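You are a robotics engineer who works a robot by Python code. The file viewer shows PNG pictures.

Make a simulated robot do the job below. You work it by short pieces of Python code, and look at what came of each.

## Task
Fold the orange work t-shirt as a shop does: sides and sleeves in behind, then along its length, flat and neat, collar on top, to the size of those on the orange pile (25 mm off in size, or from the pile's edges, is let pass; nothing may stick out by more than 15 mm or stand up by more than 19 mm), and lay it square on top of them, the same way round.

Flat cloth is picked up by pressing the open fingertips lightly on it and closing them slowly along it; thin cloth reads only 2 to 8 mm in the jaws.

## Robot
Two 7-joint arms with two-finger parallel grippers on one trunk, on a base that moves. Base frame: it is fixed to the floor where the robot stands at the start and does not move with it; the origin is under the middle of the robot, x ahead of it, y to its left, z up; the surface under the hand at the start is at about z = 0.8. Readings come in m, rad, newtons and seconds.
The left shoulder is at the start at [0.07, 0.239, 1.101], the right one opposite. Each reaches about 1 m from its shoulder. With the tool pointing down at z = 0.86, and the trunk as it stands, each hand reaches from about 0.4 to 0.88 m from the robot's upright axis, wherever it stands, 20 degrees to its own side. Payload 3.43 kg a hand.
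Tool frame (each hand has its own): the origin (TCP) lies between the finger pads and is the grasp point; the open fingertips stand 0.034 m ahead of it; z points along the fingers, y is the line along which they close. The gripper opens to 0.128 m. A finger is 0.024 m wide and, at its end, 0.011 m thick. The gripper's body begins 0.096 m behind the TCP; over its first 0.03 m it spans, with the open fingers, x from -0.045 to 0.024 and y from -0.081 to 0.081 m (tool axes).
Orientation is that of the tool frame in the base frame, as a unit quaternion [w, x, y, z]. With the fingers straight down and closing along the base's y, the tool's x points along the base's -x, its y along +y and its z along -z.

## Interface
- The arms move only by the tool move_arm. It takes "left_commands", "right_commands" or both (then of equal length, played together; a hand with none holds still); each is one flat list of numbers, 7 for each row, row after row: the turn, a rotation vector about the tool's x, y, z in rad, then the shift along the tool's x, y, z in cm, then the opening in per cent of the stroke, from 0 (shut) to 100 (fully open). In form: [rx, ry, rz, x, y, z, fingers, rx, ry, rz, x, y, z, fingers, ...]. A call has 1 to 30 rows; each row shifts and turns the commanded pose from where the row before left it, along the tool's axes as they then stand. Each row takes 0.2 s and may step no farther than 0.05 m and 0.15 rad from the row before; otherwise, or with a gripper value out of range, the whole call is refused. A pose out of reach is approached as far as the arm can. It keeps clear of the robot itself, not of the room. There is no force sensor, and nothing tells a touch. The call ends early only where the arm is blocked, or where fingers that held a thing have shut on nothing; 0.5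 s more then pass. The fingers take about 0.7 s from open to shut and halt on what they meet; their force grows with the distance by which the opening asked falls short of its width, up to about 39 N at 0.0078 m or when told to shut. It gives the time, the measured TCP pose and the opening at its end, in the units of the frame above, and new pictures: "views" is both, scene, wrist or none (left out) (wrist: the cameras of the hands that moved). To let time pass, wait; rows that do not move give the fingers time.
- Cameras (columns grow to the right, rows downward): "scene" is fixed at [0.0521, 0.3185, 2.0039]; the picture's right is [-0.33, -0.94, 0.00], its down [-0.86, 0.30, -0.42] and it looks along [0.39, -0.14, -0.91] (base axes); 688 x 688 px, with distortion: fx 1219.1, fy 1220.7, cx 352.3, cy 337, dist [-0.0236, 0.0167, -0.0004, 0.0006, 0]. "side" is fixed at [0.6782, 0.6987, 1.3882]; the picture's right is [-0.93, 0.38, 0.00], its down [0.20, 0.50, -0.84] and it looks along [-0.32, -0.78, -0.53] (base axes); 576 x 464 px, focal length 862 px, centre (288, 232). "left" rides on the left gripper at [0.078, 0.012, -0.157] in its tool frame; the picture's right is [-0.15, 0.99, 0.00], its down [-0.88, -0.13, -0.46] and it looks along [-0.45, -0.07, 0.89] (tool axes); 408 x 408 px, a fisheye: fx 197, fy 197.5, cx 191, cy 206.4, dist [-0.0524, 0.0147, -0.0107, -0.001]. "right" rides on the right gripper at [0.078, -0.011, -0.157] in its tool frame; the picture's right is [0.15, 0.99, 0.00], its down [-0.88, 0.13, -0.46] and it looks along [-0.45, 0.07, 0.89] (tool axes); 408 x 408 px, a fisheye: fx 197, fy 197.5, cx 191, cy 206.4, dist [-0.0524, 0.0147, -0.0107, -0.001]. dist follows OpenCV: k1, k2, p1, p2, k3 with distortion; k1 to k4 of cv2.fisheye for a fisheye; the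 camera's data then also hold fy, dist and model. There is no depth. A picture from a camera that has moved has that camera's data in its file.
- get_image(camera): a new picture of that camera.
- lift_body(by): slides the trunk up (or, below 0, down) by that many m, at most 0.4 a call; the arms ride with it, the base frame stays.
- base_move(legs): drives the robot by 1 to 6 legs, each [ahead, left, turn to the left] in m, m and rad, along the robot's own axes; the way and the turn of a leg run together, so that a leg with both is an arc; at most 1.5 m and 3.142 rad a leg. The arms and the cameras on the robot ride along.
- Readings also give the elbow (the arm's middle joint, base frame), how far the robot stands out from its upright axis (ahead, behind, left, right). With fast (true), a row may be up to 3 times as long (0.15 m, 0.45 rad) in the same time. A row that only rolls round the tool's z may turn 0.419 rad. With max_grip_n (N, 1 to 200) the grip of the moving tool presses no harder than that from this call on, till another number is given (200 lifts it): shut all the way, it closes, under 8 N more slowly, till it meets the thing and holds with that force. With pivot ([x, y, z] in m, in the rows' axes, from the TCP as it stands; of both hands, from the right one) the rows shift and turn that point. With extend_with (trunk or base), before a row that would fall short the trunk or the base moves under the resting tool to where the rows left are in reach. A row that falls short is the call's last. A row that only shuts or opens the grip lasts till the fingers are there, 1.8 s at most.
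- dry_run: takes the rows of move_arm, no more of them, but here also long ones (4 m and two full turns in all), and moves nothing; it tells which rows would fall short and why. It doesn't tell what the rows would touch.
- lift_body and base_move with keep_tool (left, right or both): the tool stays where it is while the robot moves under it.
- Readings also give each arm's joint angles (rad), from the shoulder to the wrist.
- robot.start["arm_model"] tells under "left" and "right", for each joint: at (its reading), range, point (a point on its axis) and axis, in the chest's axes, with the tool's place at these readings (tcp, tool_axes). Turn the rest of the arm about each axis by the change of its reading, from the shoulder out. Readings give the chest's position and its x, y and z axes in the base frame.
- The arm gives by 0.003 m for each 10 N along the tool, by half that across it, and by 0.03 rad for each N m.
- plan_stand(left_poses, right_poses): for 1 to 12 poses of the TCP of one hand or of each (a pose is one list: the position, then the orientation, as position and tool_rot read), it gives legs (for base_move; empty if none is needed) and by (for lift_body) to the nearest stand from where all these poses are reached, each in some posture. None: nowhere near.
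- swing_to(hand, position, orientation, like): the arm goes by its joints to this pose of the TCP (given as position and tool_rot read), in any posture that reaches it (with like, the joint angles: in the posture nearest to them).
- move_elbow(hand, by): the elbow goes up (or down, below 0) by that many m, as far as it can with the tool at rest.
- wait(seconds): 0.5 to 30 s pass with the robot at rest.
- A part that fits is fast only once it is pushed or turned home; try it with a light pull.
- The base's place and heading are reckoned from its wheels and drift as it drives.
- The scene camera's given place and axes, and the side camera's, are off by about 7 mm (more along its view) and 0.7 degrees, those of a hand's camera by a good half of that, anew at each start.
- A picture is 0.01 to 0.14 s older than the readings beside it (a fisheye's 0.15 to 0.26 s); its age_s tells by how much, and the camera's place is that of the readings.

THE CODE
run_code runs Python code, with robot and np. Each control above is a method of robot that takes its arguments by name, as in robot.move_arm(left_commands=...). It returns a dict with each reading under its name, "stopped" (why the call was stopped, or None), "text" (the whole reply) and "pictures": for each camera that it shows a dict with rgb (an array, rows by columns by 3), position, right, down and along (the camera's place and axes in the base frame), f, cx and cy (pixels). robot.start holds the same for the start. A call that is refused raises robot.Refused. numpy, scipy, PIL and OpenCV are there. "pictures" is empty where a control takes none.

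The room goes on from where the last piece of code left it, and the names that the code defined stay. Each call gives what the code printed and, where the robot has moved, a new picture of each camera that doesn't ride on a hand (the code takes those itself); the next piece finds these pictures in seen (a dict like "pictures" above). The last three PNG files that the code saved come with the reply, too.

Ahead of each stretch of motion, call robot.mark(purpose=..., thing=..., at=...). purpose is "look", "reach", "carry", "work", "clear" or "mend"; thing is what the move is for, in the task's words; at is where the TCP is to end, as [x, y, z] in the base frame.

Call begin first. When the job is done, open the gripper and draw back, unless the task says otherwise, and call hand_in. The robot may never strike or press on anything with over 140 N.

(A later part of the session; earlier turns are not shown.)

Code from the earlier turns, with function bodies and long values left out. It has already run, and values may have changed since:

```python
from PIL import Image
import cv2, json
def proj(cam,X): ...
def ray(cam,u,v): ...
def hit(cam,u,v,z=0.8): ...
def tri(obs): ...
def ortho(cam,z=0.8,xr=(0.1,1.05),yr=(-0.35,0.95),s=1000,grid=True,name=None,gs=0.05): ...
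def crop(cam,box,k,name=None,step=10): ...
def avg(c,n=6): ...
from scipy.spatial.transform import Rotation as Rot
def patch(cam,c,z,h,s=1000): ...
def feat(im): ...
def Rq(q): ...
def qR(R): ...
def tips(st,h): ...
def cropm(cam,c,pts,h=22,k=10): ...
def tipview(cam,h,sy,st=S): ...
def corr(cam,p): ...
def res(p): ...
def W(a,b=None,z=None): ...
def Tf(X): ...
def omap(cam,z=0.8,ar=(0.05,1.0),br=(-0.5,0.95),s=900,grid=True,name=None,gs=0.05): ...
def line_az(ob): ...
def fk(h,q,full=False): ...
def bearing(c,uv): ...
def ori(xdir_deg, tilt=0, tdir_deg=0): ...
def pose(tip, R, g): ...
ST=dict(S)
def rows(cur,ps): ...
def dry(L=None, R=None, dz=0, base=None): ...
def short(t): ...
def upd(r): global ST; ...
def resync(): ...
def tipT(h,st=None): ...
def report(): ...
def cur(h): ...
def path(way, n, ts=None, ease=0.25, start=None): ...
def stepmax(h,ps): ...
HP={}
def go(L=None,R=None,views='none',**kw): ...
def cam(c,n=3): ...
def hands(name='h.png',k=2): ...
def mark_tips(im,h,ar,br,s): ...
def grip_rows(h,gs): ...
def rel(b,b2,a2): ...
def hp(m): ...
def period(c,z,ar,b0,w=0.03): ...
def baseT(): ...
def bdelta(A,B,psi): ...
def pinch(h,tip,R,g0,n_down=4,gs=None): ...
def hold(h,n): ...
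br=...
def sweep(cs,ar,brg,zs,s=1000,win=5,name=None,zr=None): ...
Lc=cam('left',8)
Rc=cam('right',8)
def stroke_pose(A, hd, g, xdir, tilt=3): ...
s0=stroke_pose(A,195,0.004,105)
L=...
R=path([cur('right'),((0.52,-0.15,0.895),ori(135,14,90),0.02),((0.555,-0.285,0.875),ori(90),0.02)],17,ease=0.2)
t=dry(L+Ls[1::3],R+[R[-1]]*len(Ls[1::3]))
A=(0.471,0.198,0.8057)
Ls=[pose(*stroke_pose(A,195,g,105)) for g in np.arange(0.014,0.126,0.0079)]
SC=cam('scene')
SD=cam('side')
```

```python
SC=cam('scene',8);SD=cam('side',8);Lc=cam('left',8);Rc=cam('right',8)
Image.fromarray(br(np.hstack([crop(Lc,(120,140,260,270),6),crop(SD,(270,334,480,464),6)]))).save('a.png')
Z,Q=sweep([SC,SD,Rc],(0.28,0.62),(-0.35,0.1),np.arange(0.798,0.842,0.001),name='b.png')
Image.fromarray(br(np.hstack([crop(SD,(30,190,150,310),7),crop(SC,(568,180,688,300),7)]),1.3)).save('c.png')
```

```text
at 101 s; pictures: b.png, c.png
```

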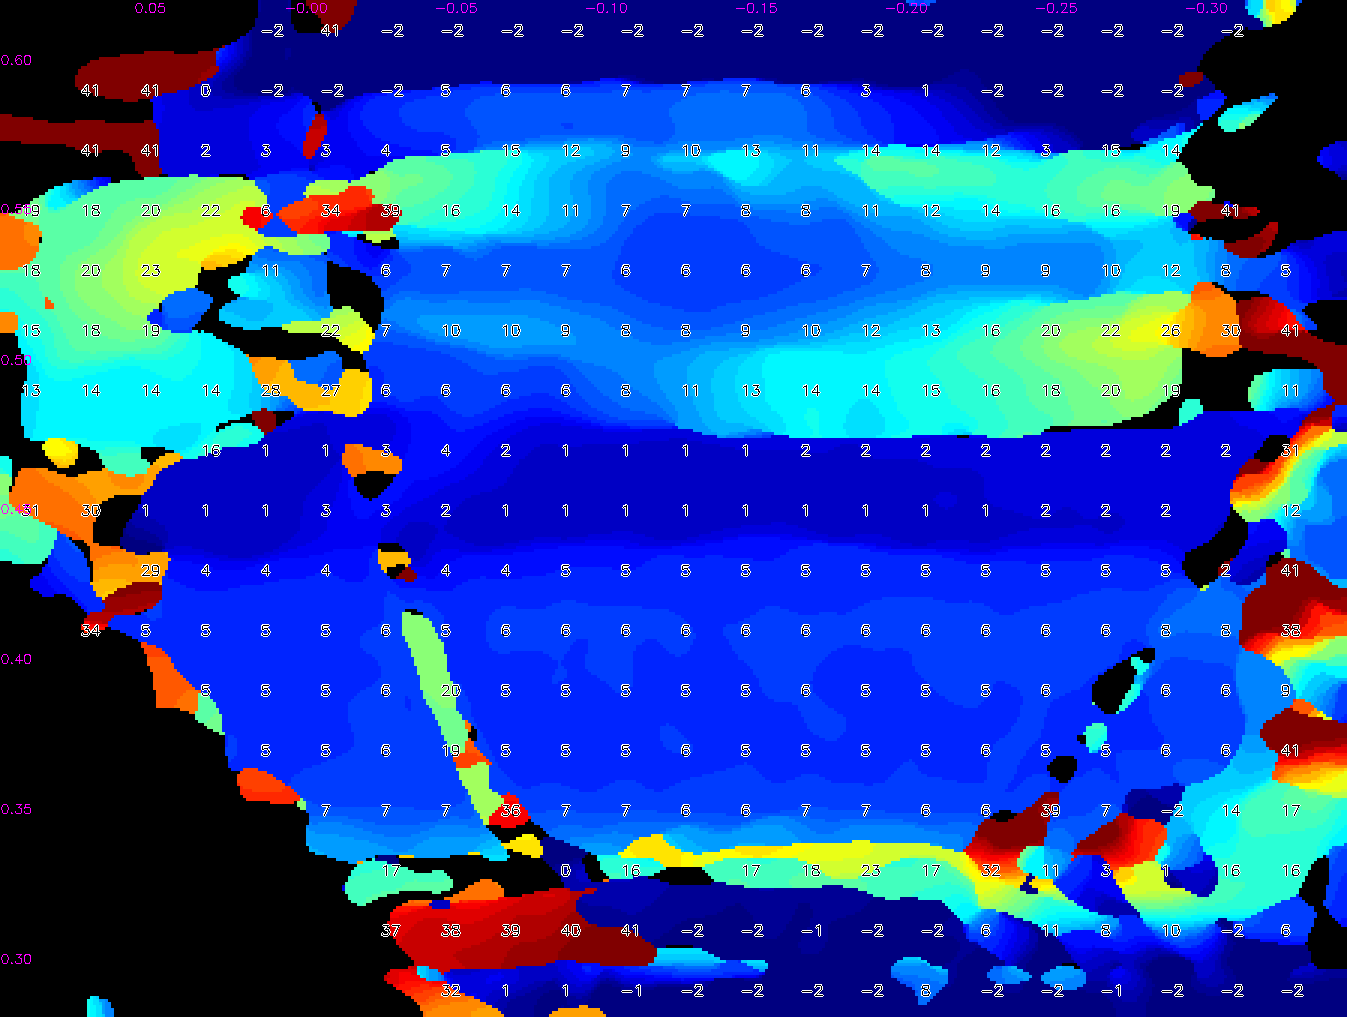

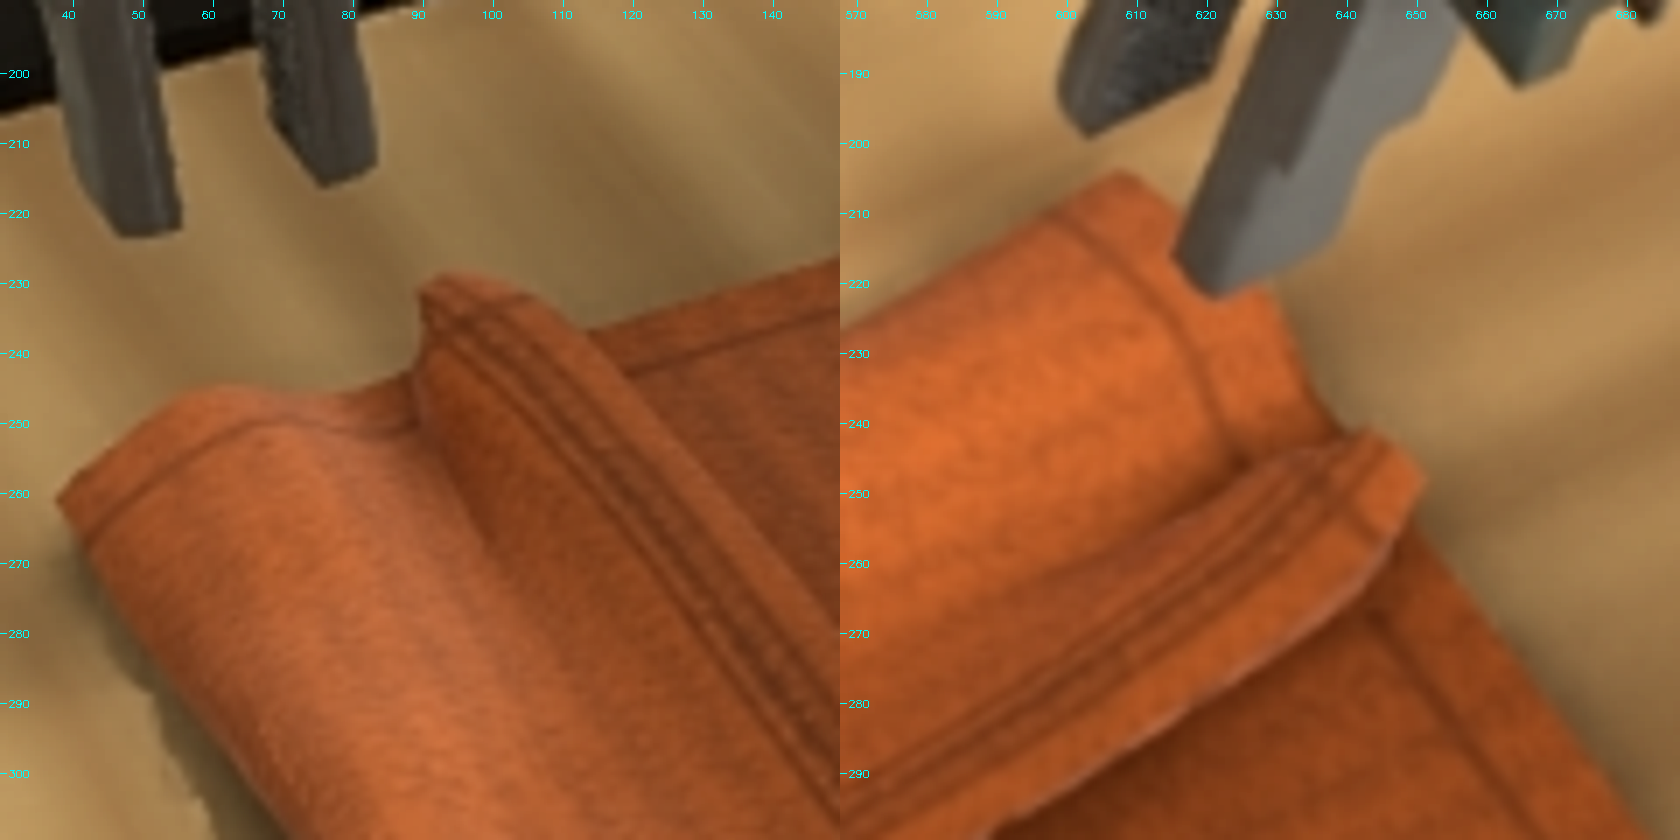

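```python
Image.fromarray(br(np.hstack([crop(Lc,(120,140,260,270),6),crop(SD,(270,334,480,464),6)]))).save('sl.png')
Image.fromarray(br(crop(SC,(280,410,420,620),5))).save('sl2.png')
```

```text
at 101 s; pictures: sl2.png
```

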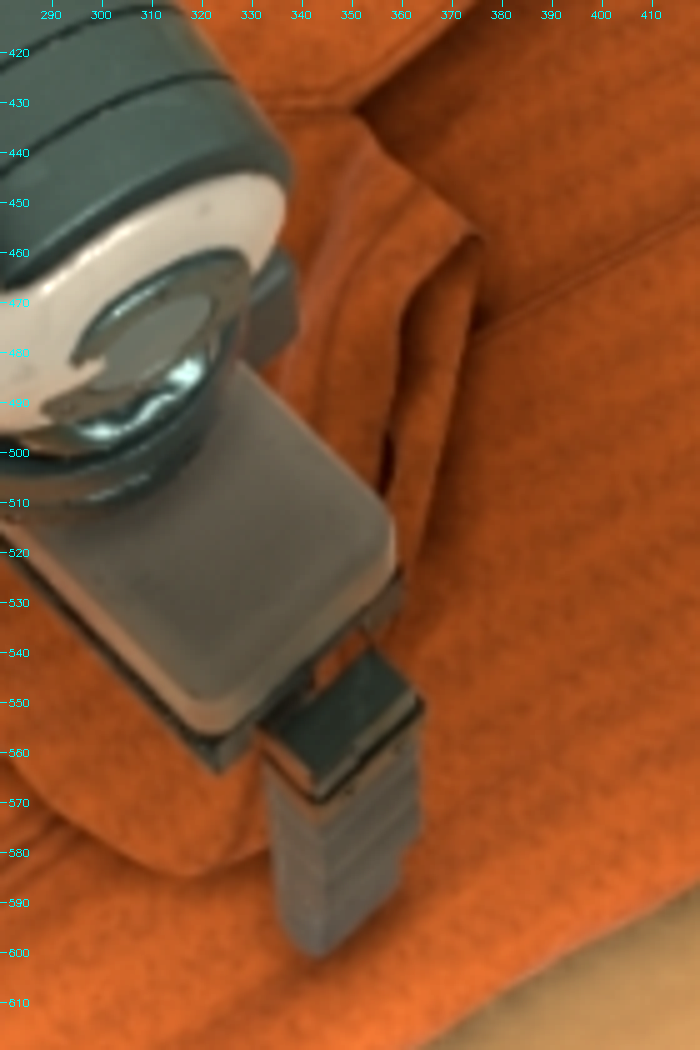

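View /workdir/runs/start0/sl.png

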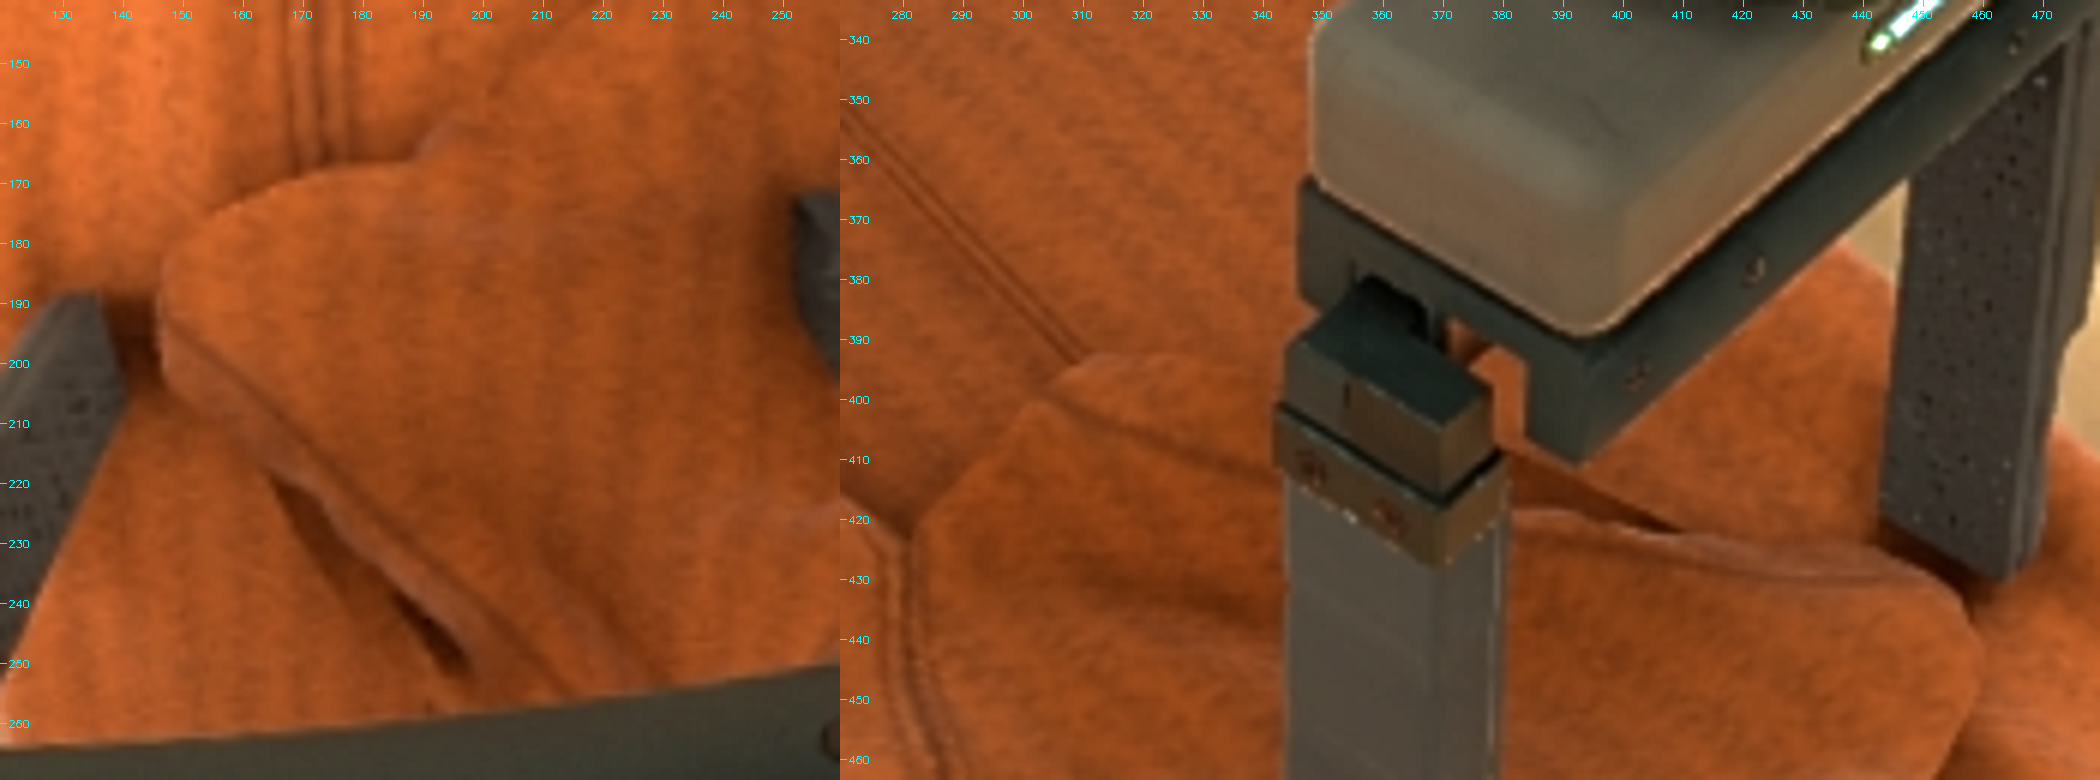

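```python
A=(0.556,-0.293,0.8036)
s0=stroke_pose(A,180,0.004,90)
c0=cur('left')
L=path([c0,(c0[0]+[0,0,0.025],c0[1],0.118),((0.40,0.12,0.885),ori(118),0.08),((0.365,-0.10,0.90),ori(160),0.045),((0.35,-0.19,0.89),ori(180),0.036)],19,ts=[0,2.5,6,14,18],ease=0.1)
R=path([cur('right'),(s0[0]+[0,0,0.035],s0[1],0.004),s0],8,ts=[0,3.2,7],ease=0.2)+[pose(*stroke_pose(A,180,g,90)) for g in np.arange(0.014,0.09,0.0075)]
print(len(R),stepmax('left',L),stepmax('right',R));t=dry(L,R);print(t)
if t.startswith('every'):
    robot.mark(purpose='mend',thing='hem of the orange work t-shirt',at=[float(v) for v in R[-1][0]])
    go(L,R);hands()
    SC=cam('scene');omap(SC,0.81,(0.25,0.65),(-0.4,0.45),1600,name='a.png')
```

```text
19 (np.float64(0.094), np.float64(3.13)) (np.float64(0.017), np.float64(1.19))
every row is in reach
t 106.0 stopped None base [0.0085, -0.0778, 0.165] chest [0.0141, -0.0767, 1.3025]
left tip [ 0.3495 -0.1905  0.889 ] err mm [-0.5 -0.8 -1. ] rot [ 0.008 -0.001 -0.002] w 0.0355 q [ 1.31 -0.03 -1.75  2.    1.26 -1.53  2.06] elb [0.48 0.12 1.19]
right tip [ 0.5068 -0.2943  0.8068] err mm [ 0.5 -1.4  0.6] rot [ 0.004 -0.007  0.003] w 0.0892 q [ 1.22  0.75 -1.72  1.91 -1.92  1.31 -0.36] elb [ 0.38 -0.59  1.18]
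at 106 s; pictures: scene, side, h.png, a.png
```

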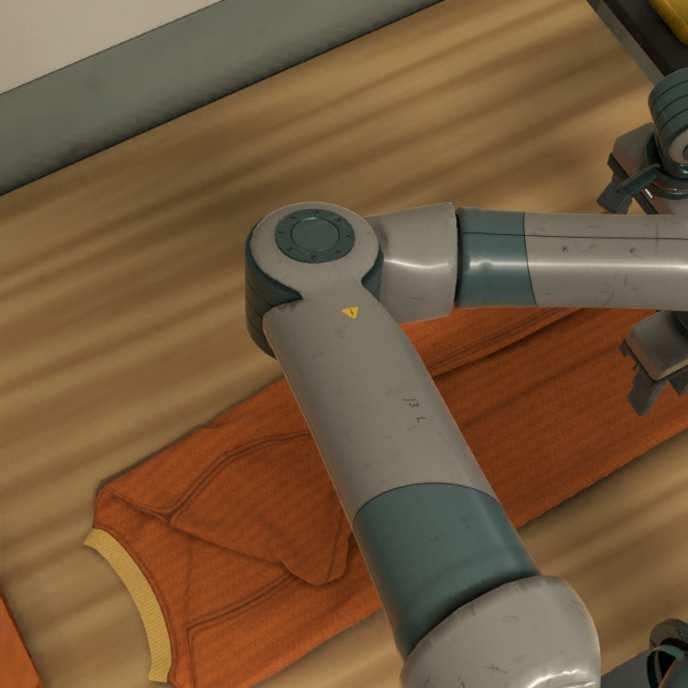

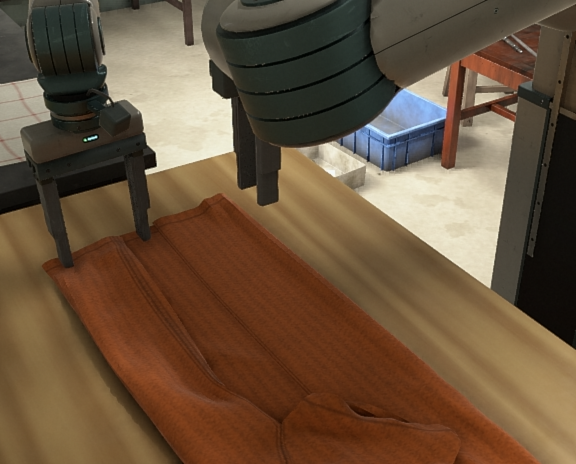

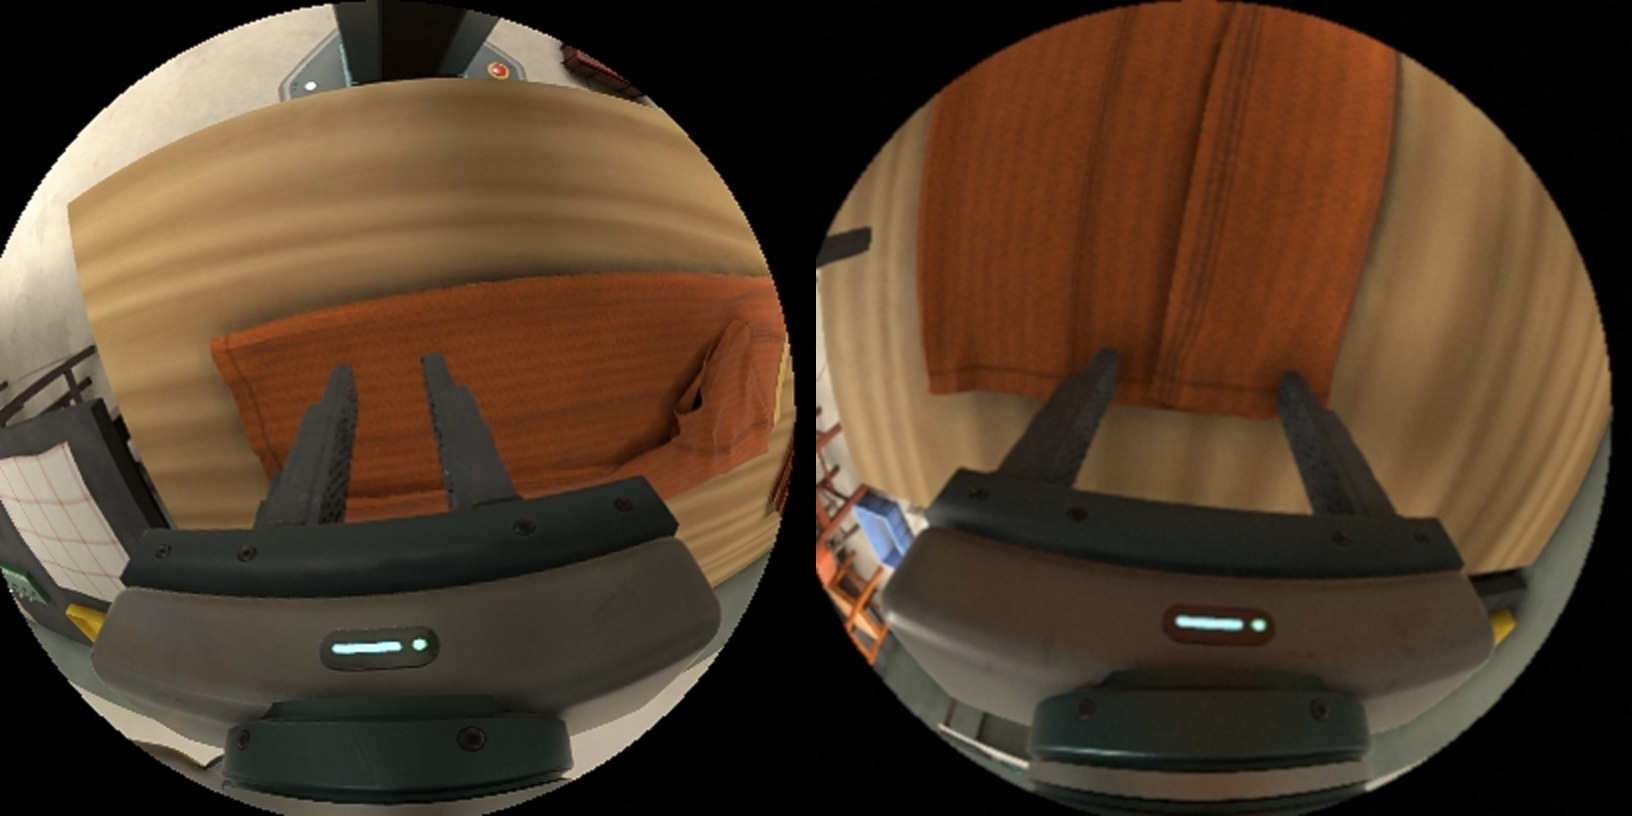

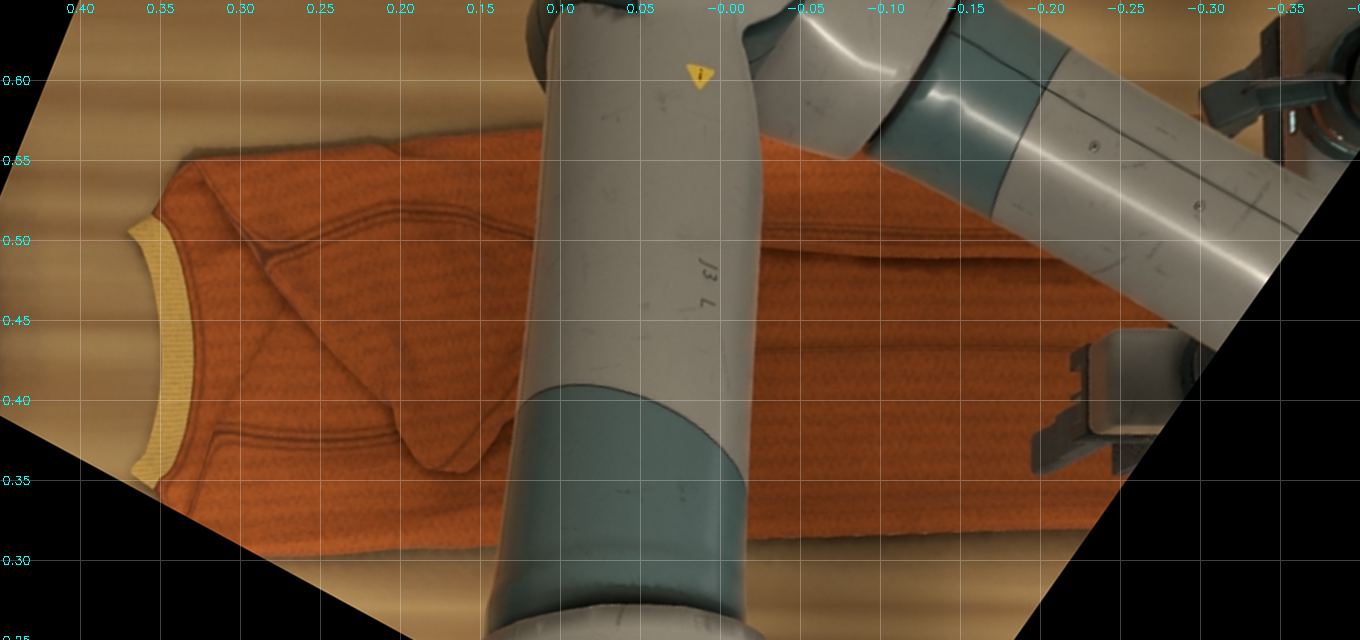

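```python
Lc=cam('left',6);Rc=cam('right',6)
for z in(0.15,0.2,0.25):
    print(z,'base',[np.round(Tf(hit(Lc,*uv,z))[:2]-baseT()[0],3) for uv in[(140,48),(141,43),(166,16),(246,17),(262,34)]])
print('crate',[np.round(Tf(hit(Lc,*uv,0.12))[:2],3) for uv in[(281,24),(287,24),(284,35),(320,47)]])
a=omap(Lc,0.808,(0.28,0.62),(-0.36,-0.15),2600,gs=0.02);b=omap(Rc,0.808,(0.28,0.62),(-0.36,-0.15),2600,gs=0.02)
Image.fromarray(br(np.hstack([a,b]),1.4)).save('a.png')
def rebase(ps,A,B,psi,dz=0):
    bd=bdelta(A,B,psi);o=np.array([*ST['robot x, y, heading'][:2],0]);Rb=Rot.from_euler('z',-bd[2]).as_matrix()
    return [(o+Rb@(p_-o-[bd[0],bd[1],dz]),Rb@R_,g) for p_,R_,g in ps]
def seq(xr,A=0,B=0.17,psi=35,dz=0,tl=40):
    out=[]
    for a0,a1,x,bp in((0.345,0.322,180,0.70),(0.558,0.532,xr,0.49)):
        pre=[pose((0.35,-0.22,0.89),ori(180),.03)] if x==180 and a0<0.4 else [pose((0.53,-0.293,0.87),ori((90+x)/2),.03)]
        s=pre+[pose((a0,-0.297,0.85),ori(x),.03),pose((a0,-0.297,0.805),ori(x),.03),pose((a0-0.008,-0.11,1.03),ori(x,5,270),0)]
        s+=rebase([pose((a1,0.27,0.93),ori(x,15,270),0),pose((a1,0.32,0.82),ori(x,20,270),0),pose((a1,0.36,0.88),ori(x,20,270),0)],0,0.2,0)
        am=(0.322+0.532)/2;sg=1 if a0<0.4 else -1
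        def mid(c,yaw,z,t,td):
            v=Rot.from_euler('z',yaw,degrees=True).apply([a1-am,0,0]);return pose((c[0]+v[0],c[1]+v[1],z),ori(x+yaw,t,td),0)
        s+=rebase([pose((a1,0.36,0.88),ori(x,20,270),0),pose((a1,0.325,0.81),ori(x,tl,270),0),mid((am,0.25),0,1.0,15,270),mid((am+0.02,0.25),-10,1.2,0,0),mid((0.55,0.42),-50,1.25,25,40),mid((0.71,0.6),-90,1.23,50,0),mid((0.55,0.6),-90,1.04,40,0),mid((0.39,0.6),-90,0.87,35,0),mid((0.35,0.6),-90,0.90,25,0)],A,B,psi,dz)
        out.append(s)
    return out
for xr in(180,0):
    for kw in[dict(),dict(dz=0.1),dict(psi=25,B=0.2,dz=0.1)]:
        print(xr,kw,short(dry(*seq(xr,**kw))))
```

```text
0.15 base [array([-0.122, -0.287]), array([-0.152, -0.279]), array([-0.304, -0.139]), array([-0.27 ,  0.261]), array([-0.154,  0.322])]
0.2 base [array([-0.101, -0.277]), array([-0.129, -0.269]), array([-0.272, -0.137]), array([-0.241,  0.241]), array([-0.131,  0.299])]
0.25 base [array([-0.08 , -0.267]), array([-0.106, -0.26 ]), array([-0.241, -0.135]), array([-0.212,  0.222]), array([-0.107,  0.276])]
crate [array([-0.279,  0.403]), array([-0.292,  0.448]), array([-0.191,  0.398]), array([-0.173,  0.66 ])]
180 {} left hand would fall short: row 5, 6, 7 (row 5: joint 4 at its end; short by 0.059 m and 0.07 rad; another posture of the arm reaches the last pose)
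180 {'dz': 0.1} left hand would fall short: row 5, 6, 7 (row 5: joint 4 at its end; short by 0.059 m and 0.07 rad; another posture of the arm reaches the last pose)
180 {'psi': 25, 'B': 0.2, 'dz': 0.1} left hand would fall short: row 5, 6, 7 (row 5: joint 4 at its end; short by 0.059 m and 0.07 rad; another posture of the arm reaches the last pose)
0 {} left hand would fall short: row 5, 6, 7 (row 5: joint 4 at its end; short by 0.059 m and 0.07 rad; another posture of the arm reaches the last pose) | right hand would fall short: row 13, 14, 15, 16 (row 13: joint 6, 7 at its end; short by 0.065 m and 0.297 rad; the last pose is in reach with the trunk moved by -0.35 m)
0 {'dz': 0.1} left hand would fall short: row 5, 6, 7 (row 5: joint 4 at its end; short by 0.059 m and 0.07 rad; another posture of the arm reaches the last pose) | right hand would fall short: row 13, 14, 15, 16 (row 13: joint 6, 7 at its end; short by 0.05 m and 0.227 rad; the last pose is in reach with the trunk moved by 0.1 m)
0 {'psi': 25, 'B': 0.2, 'dz': 0.1} left hand would fall short: row 5, 6, 7 (row 5: joint 4 at its end; short by 0.059 m and 0.07 rad; another posture of the arm reaches the last pose) | right hand would fall short: row 14, 15, 16 (row 14: joint 5, 6, 7 at its end; short by 0.207 m and 0.157 rad; the last pose is in reach with the trunk moved by 0.1 m)
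at 106 s; pictures: scene, side, a.png
```

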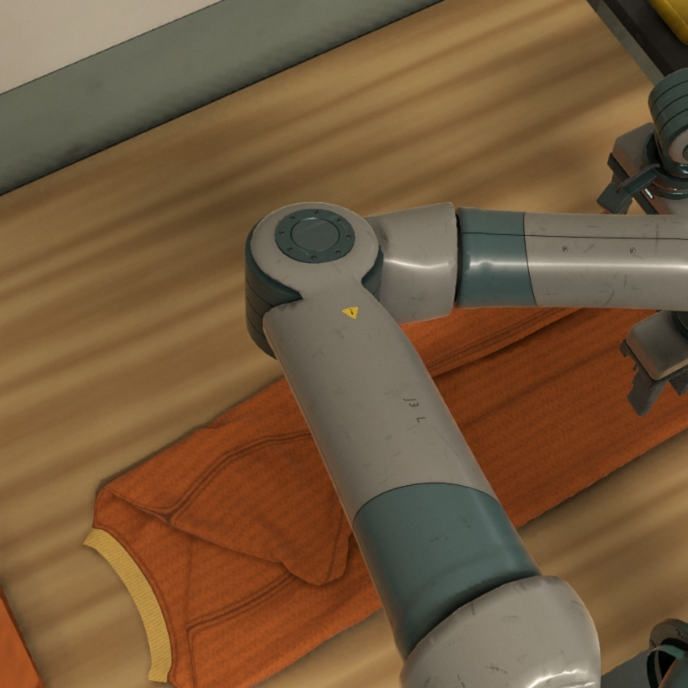

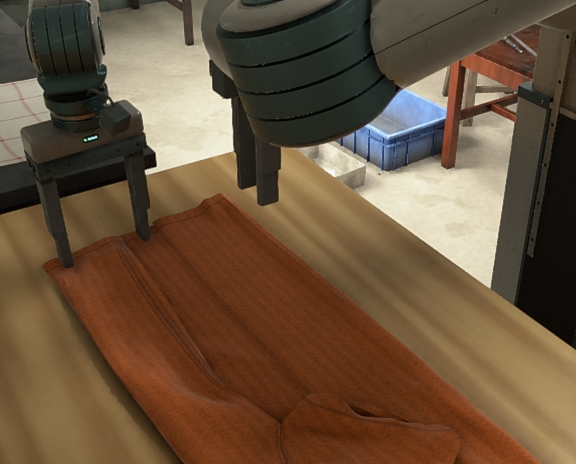

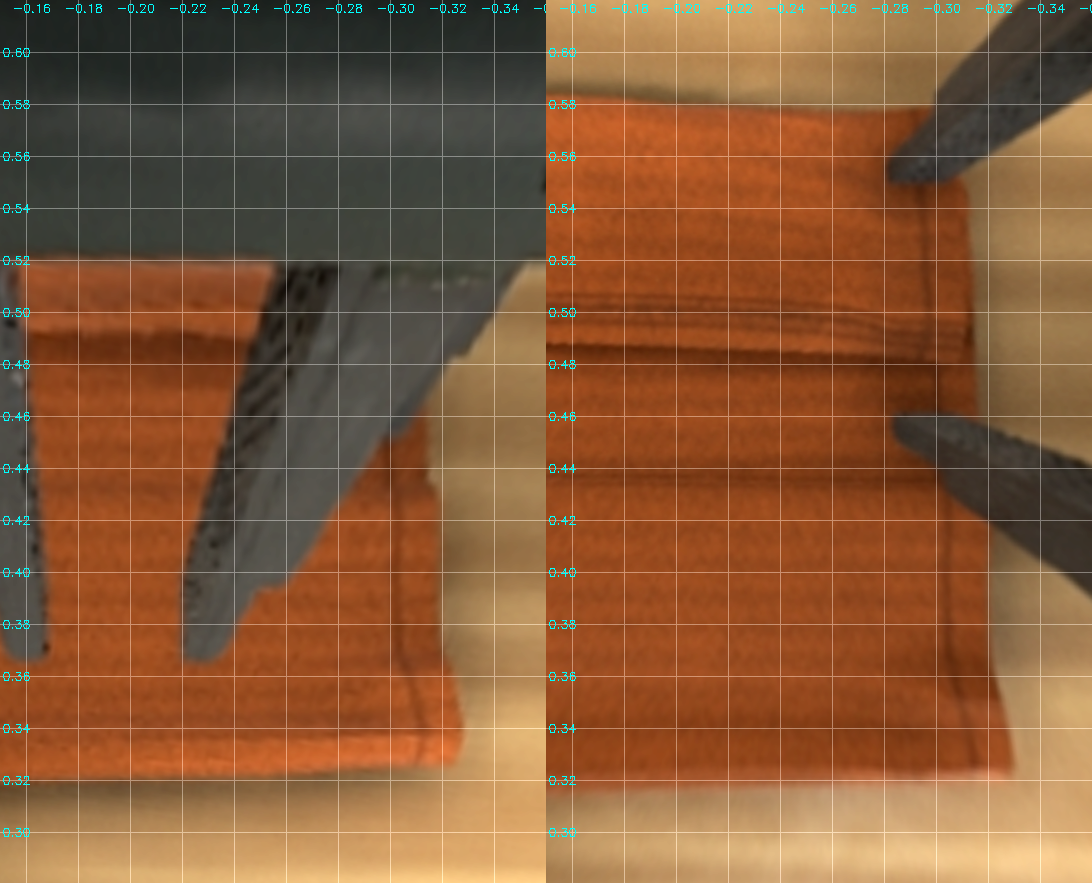

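```python
c0=cur('right')
R=path([c0,(c0[0]+[0.002,0,0.022],ori(98,2,180),0.082),((0.54,-0.289,0.858),ori(140),0.05),((0.556,-0.286,0.836),ori(180),0.034)],15,ts=[0,2.5,8,13.5],ease=0.08)
L=path([cur('left'),((0.347,-0.275,0.868),ori(180),0.034),((0.347,-0.297,0.836),ori(180),0.034)],15,ease=0.3)
print(stepmax('left',L),stepmax('right',R));t=dry(L,R);print(t)
if t.startswith('every'):
    robot.mark(purpose='reach',thing='hem of the orange work t-shirt',at=[float(v) for v in R[-1][0]])
    go(L,R);hands()
    ar=(0.28,0.62);brg=(-0.36,-0.2)
    Image.fromarray(br(np.hstack([mark_tips(omap(HP[h],0.808,ar,brg,2600,gs=0.02),h,ar,brg,2600) for h in('left','right')]),1.4)).save('a.png')
```

```text
(np.float64(0.0), np.float64(1.17)) (np.float64(0.128), np.float64(0.93))
every row is in reach
t 109.8 stopped None base [0.0085, -0.0778, 0.165] chest [0.0144, -0.0775, 1.303]
left tip [ 0.3463 -0.2982  0.8343] err mm [-0.8 -1.1 -1.7] rot [-0.002 -0.002 -0.004] w 0.0355 q [ 1.21 -0.26 -1.81  1.65  1.2  -1.47  1.97] elb [0.44 0.02 1.15]
right tip [ 0.5561 -0.2875  0.8362] err mm [ 0.1 -1.5  0.2] rot [ 0.002 -0.002 -0.002] w 0.0352 q [ 1.37  0.7  -1.82  1.83 -1.84  1.24 -1.95] elb [ 0.4  -0.57  1.23]
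at 110 s; pictures: scene, side, h.png, a.png
```

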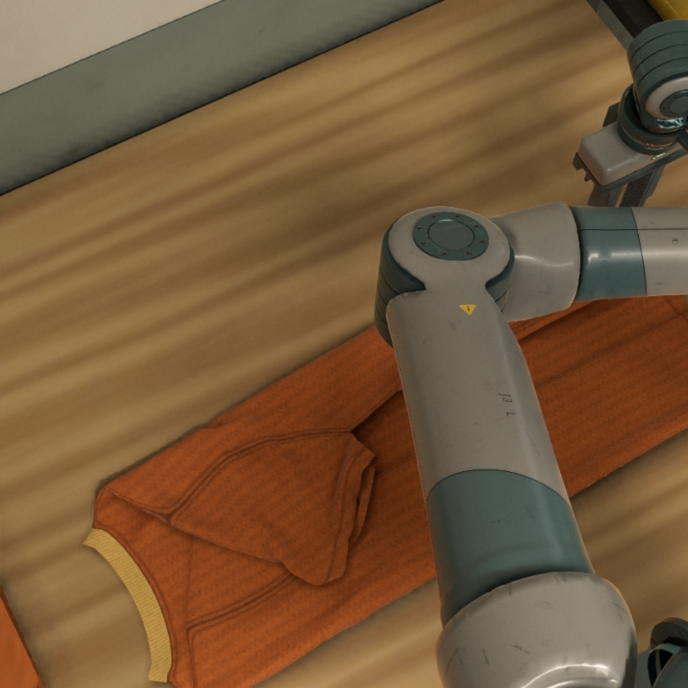

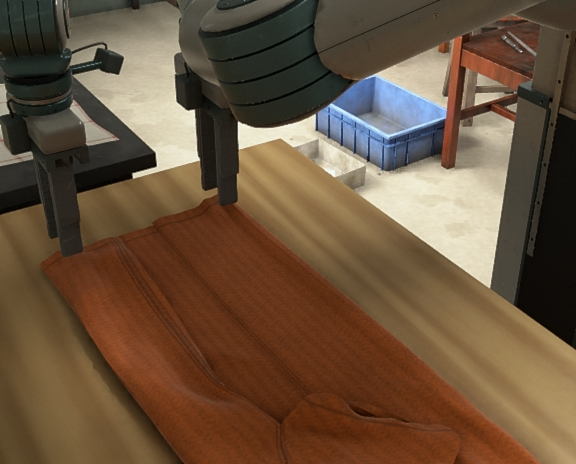

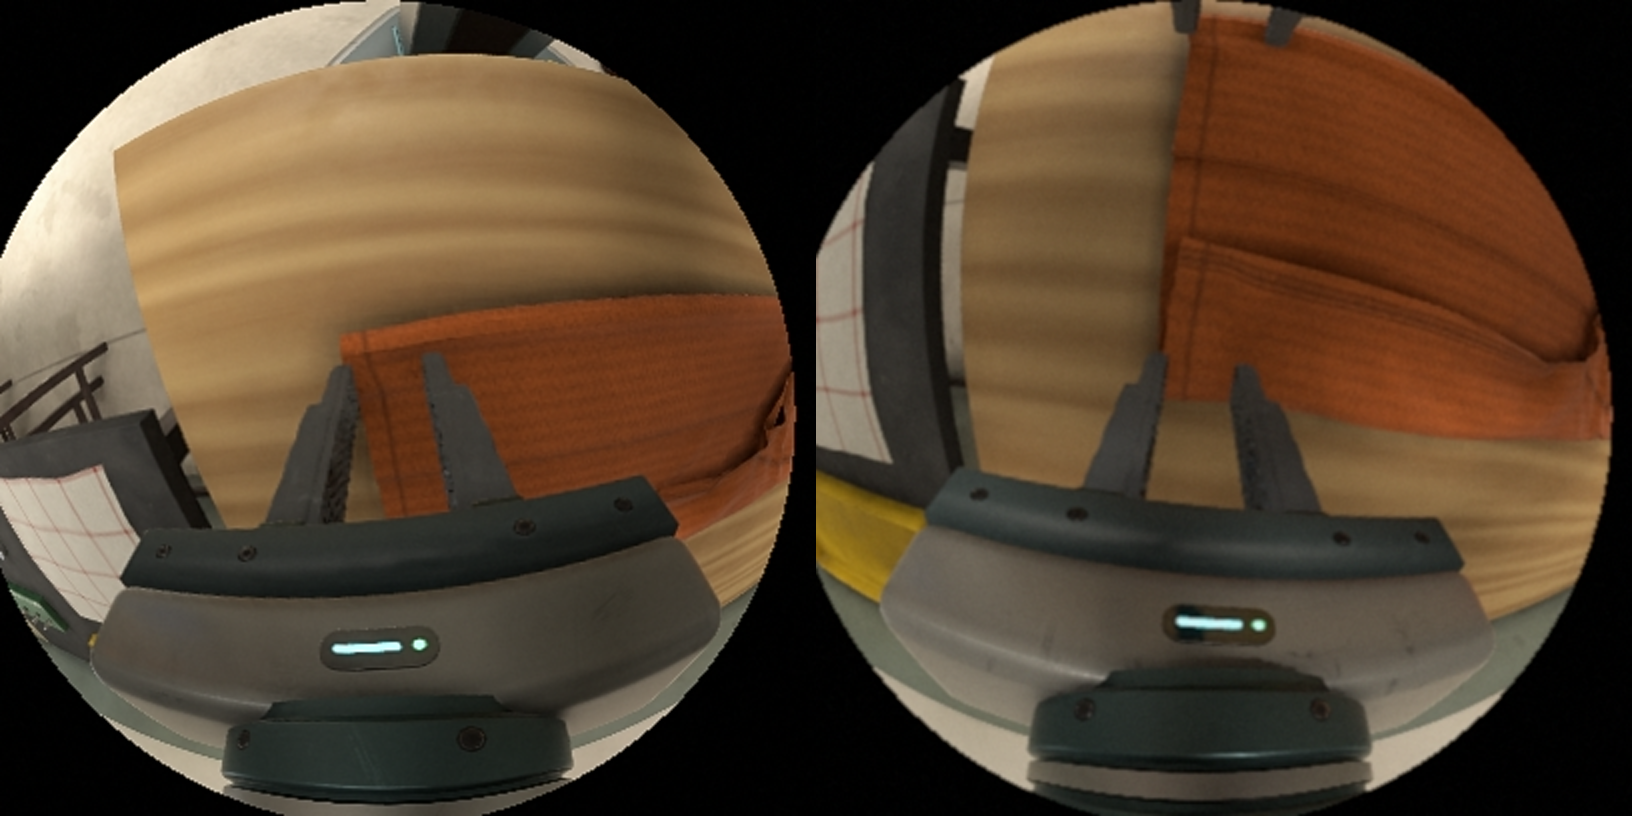

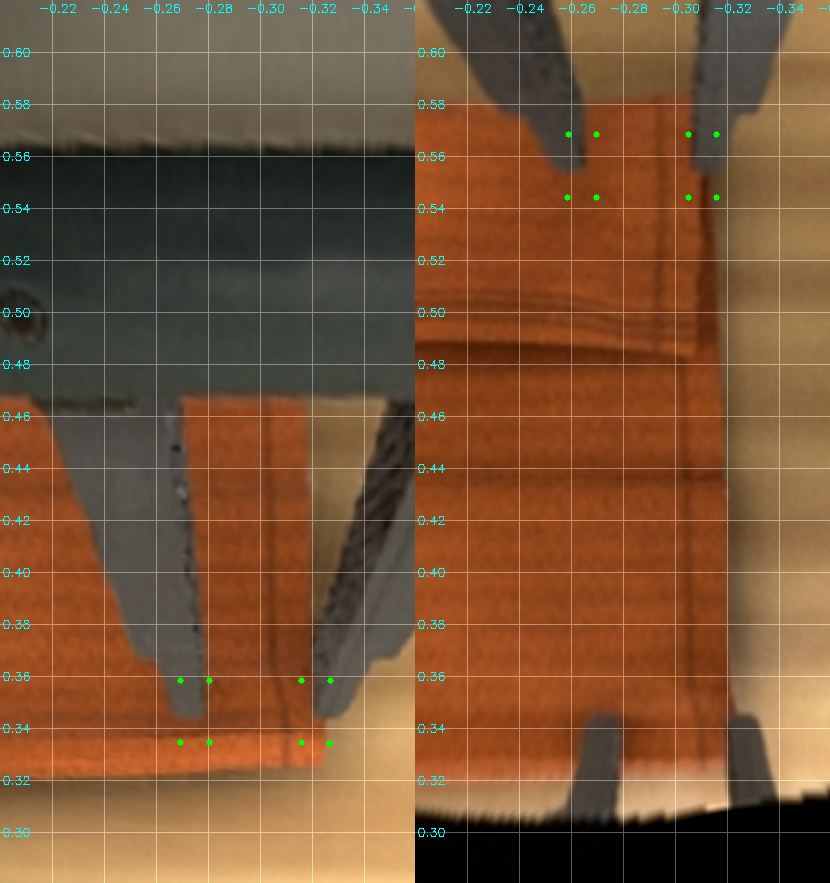

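```python
L=pinch('left',(0.347,-0.2955,0.8042),ori(180),0.034,n_down=5);R=pinch('right',(0.556,-0.2825,0.8025),ori(180),0.034,n_down=5)
go(L,R);hands()
```

```text
t 112.9 stopped None base [0.0085, -0.0778, 0.165] chest [0.013, -0.0769, 1.3021]
left tip [ 0.3463 -0.2971  0.805 ] err mm [-0.7 -1.5  1.5] rot [-0.002  0.002 -0.004] w 0.0026 q [ 1.18 -0.26 -1.85  1.61  1.18 -1.42  1.95] elb [0.44 0.02 1.14]
right tip [ 0.5563 -0.2822  0.8046] err mm [0.1 0.1 2.8] rot [ 0.006 -0.004  0.004] w 0.003 q [ 1.33  0.67 -1.86  1.78 -1.87  1.19 -1.95] elb [ 0.41 -0.56  1.21]
at 113 s; pictures: scene, side, h.png
```

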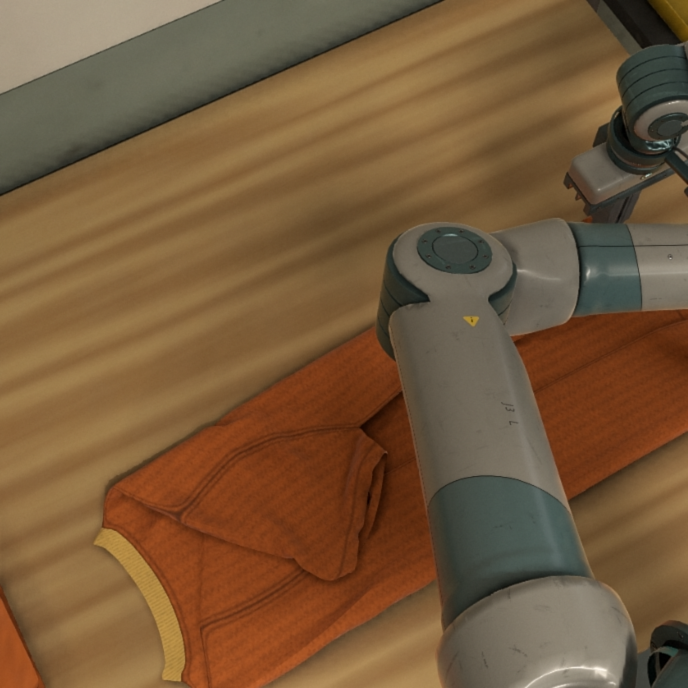

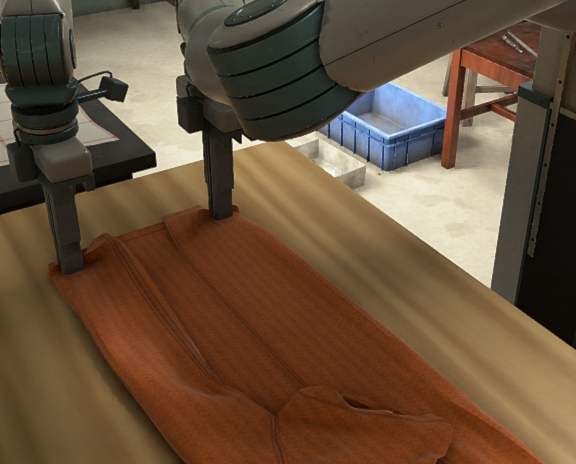

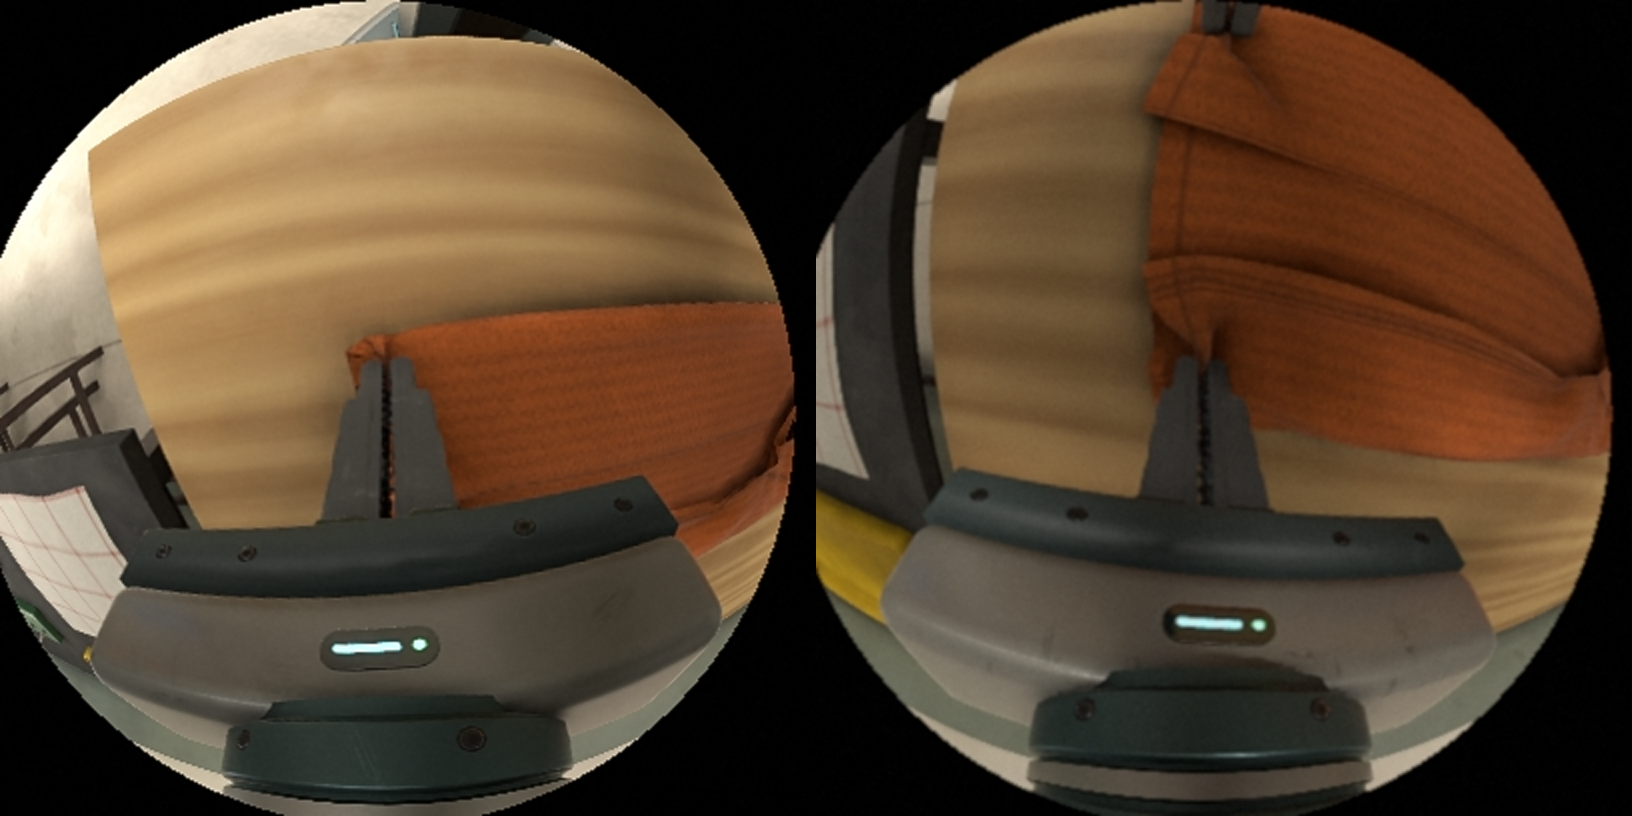

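```python
def two(pts,ts=None,n=10,ease=0.25):
    # pts: (da, db, z, lean) offsets from the hem grips
    L=path([cur('left')]+[((0.347+da,-0.2955+db,z),ori(180,t,270),0) for da,db,z,t in pts],n,ts,ease)
    R=path([cur('right')]+[((0.556+da,-0.2825+db,z),ori(180,t,270),0) for da,db,z,t in pts],n,ts,ease)
    return L,R
L,R=two([(0,0.008,0.85,0),(-0.002,0.04,0.915,0)],n=8)
t=dry(L,R);print(t)
if t.startswith('every'):
    robot.mark(purpose='work',thing='orange work t-shirt',at=[float(v) for v in R[-1][0]])
    go(L,R);hands()
    SD=cam('side');Image.fromarray(br(crop(SD,(30,120,330,340),5),1.4)).save('a.png')
```

```text
every row is in reach
t 115.6 stopped None base [0.0085, -0.0778, 0.165] chest [0.0145, -0.077, 1.3022]
left tip [ 0.3442 -0.2562  0.9137] err mm [-0.8 -0.7 -1.3] rot [ 0.     0.002 -0.004] w 0.0026 q [ 1.33 -0.17 -1.7   1.87  1.32 -1.55  2.05] elb [0.47 0.06 1.2 ]
right tip [ 0.5542 -0.244   0.9153] err mm [ 0.  -1.6  0.3] rot [ 0.002 -0.004  0.004] w 0.003 q [ 1.48  0.65 -1.78  1.91 -1.73  1.35 -1.86] elb [ 0.43 -0.55  1.26]
at 116 s; pictures: scene, side, h.png, a.png
```

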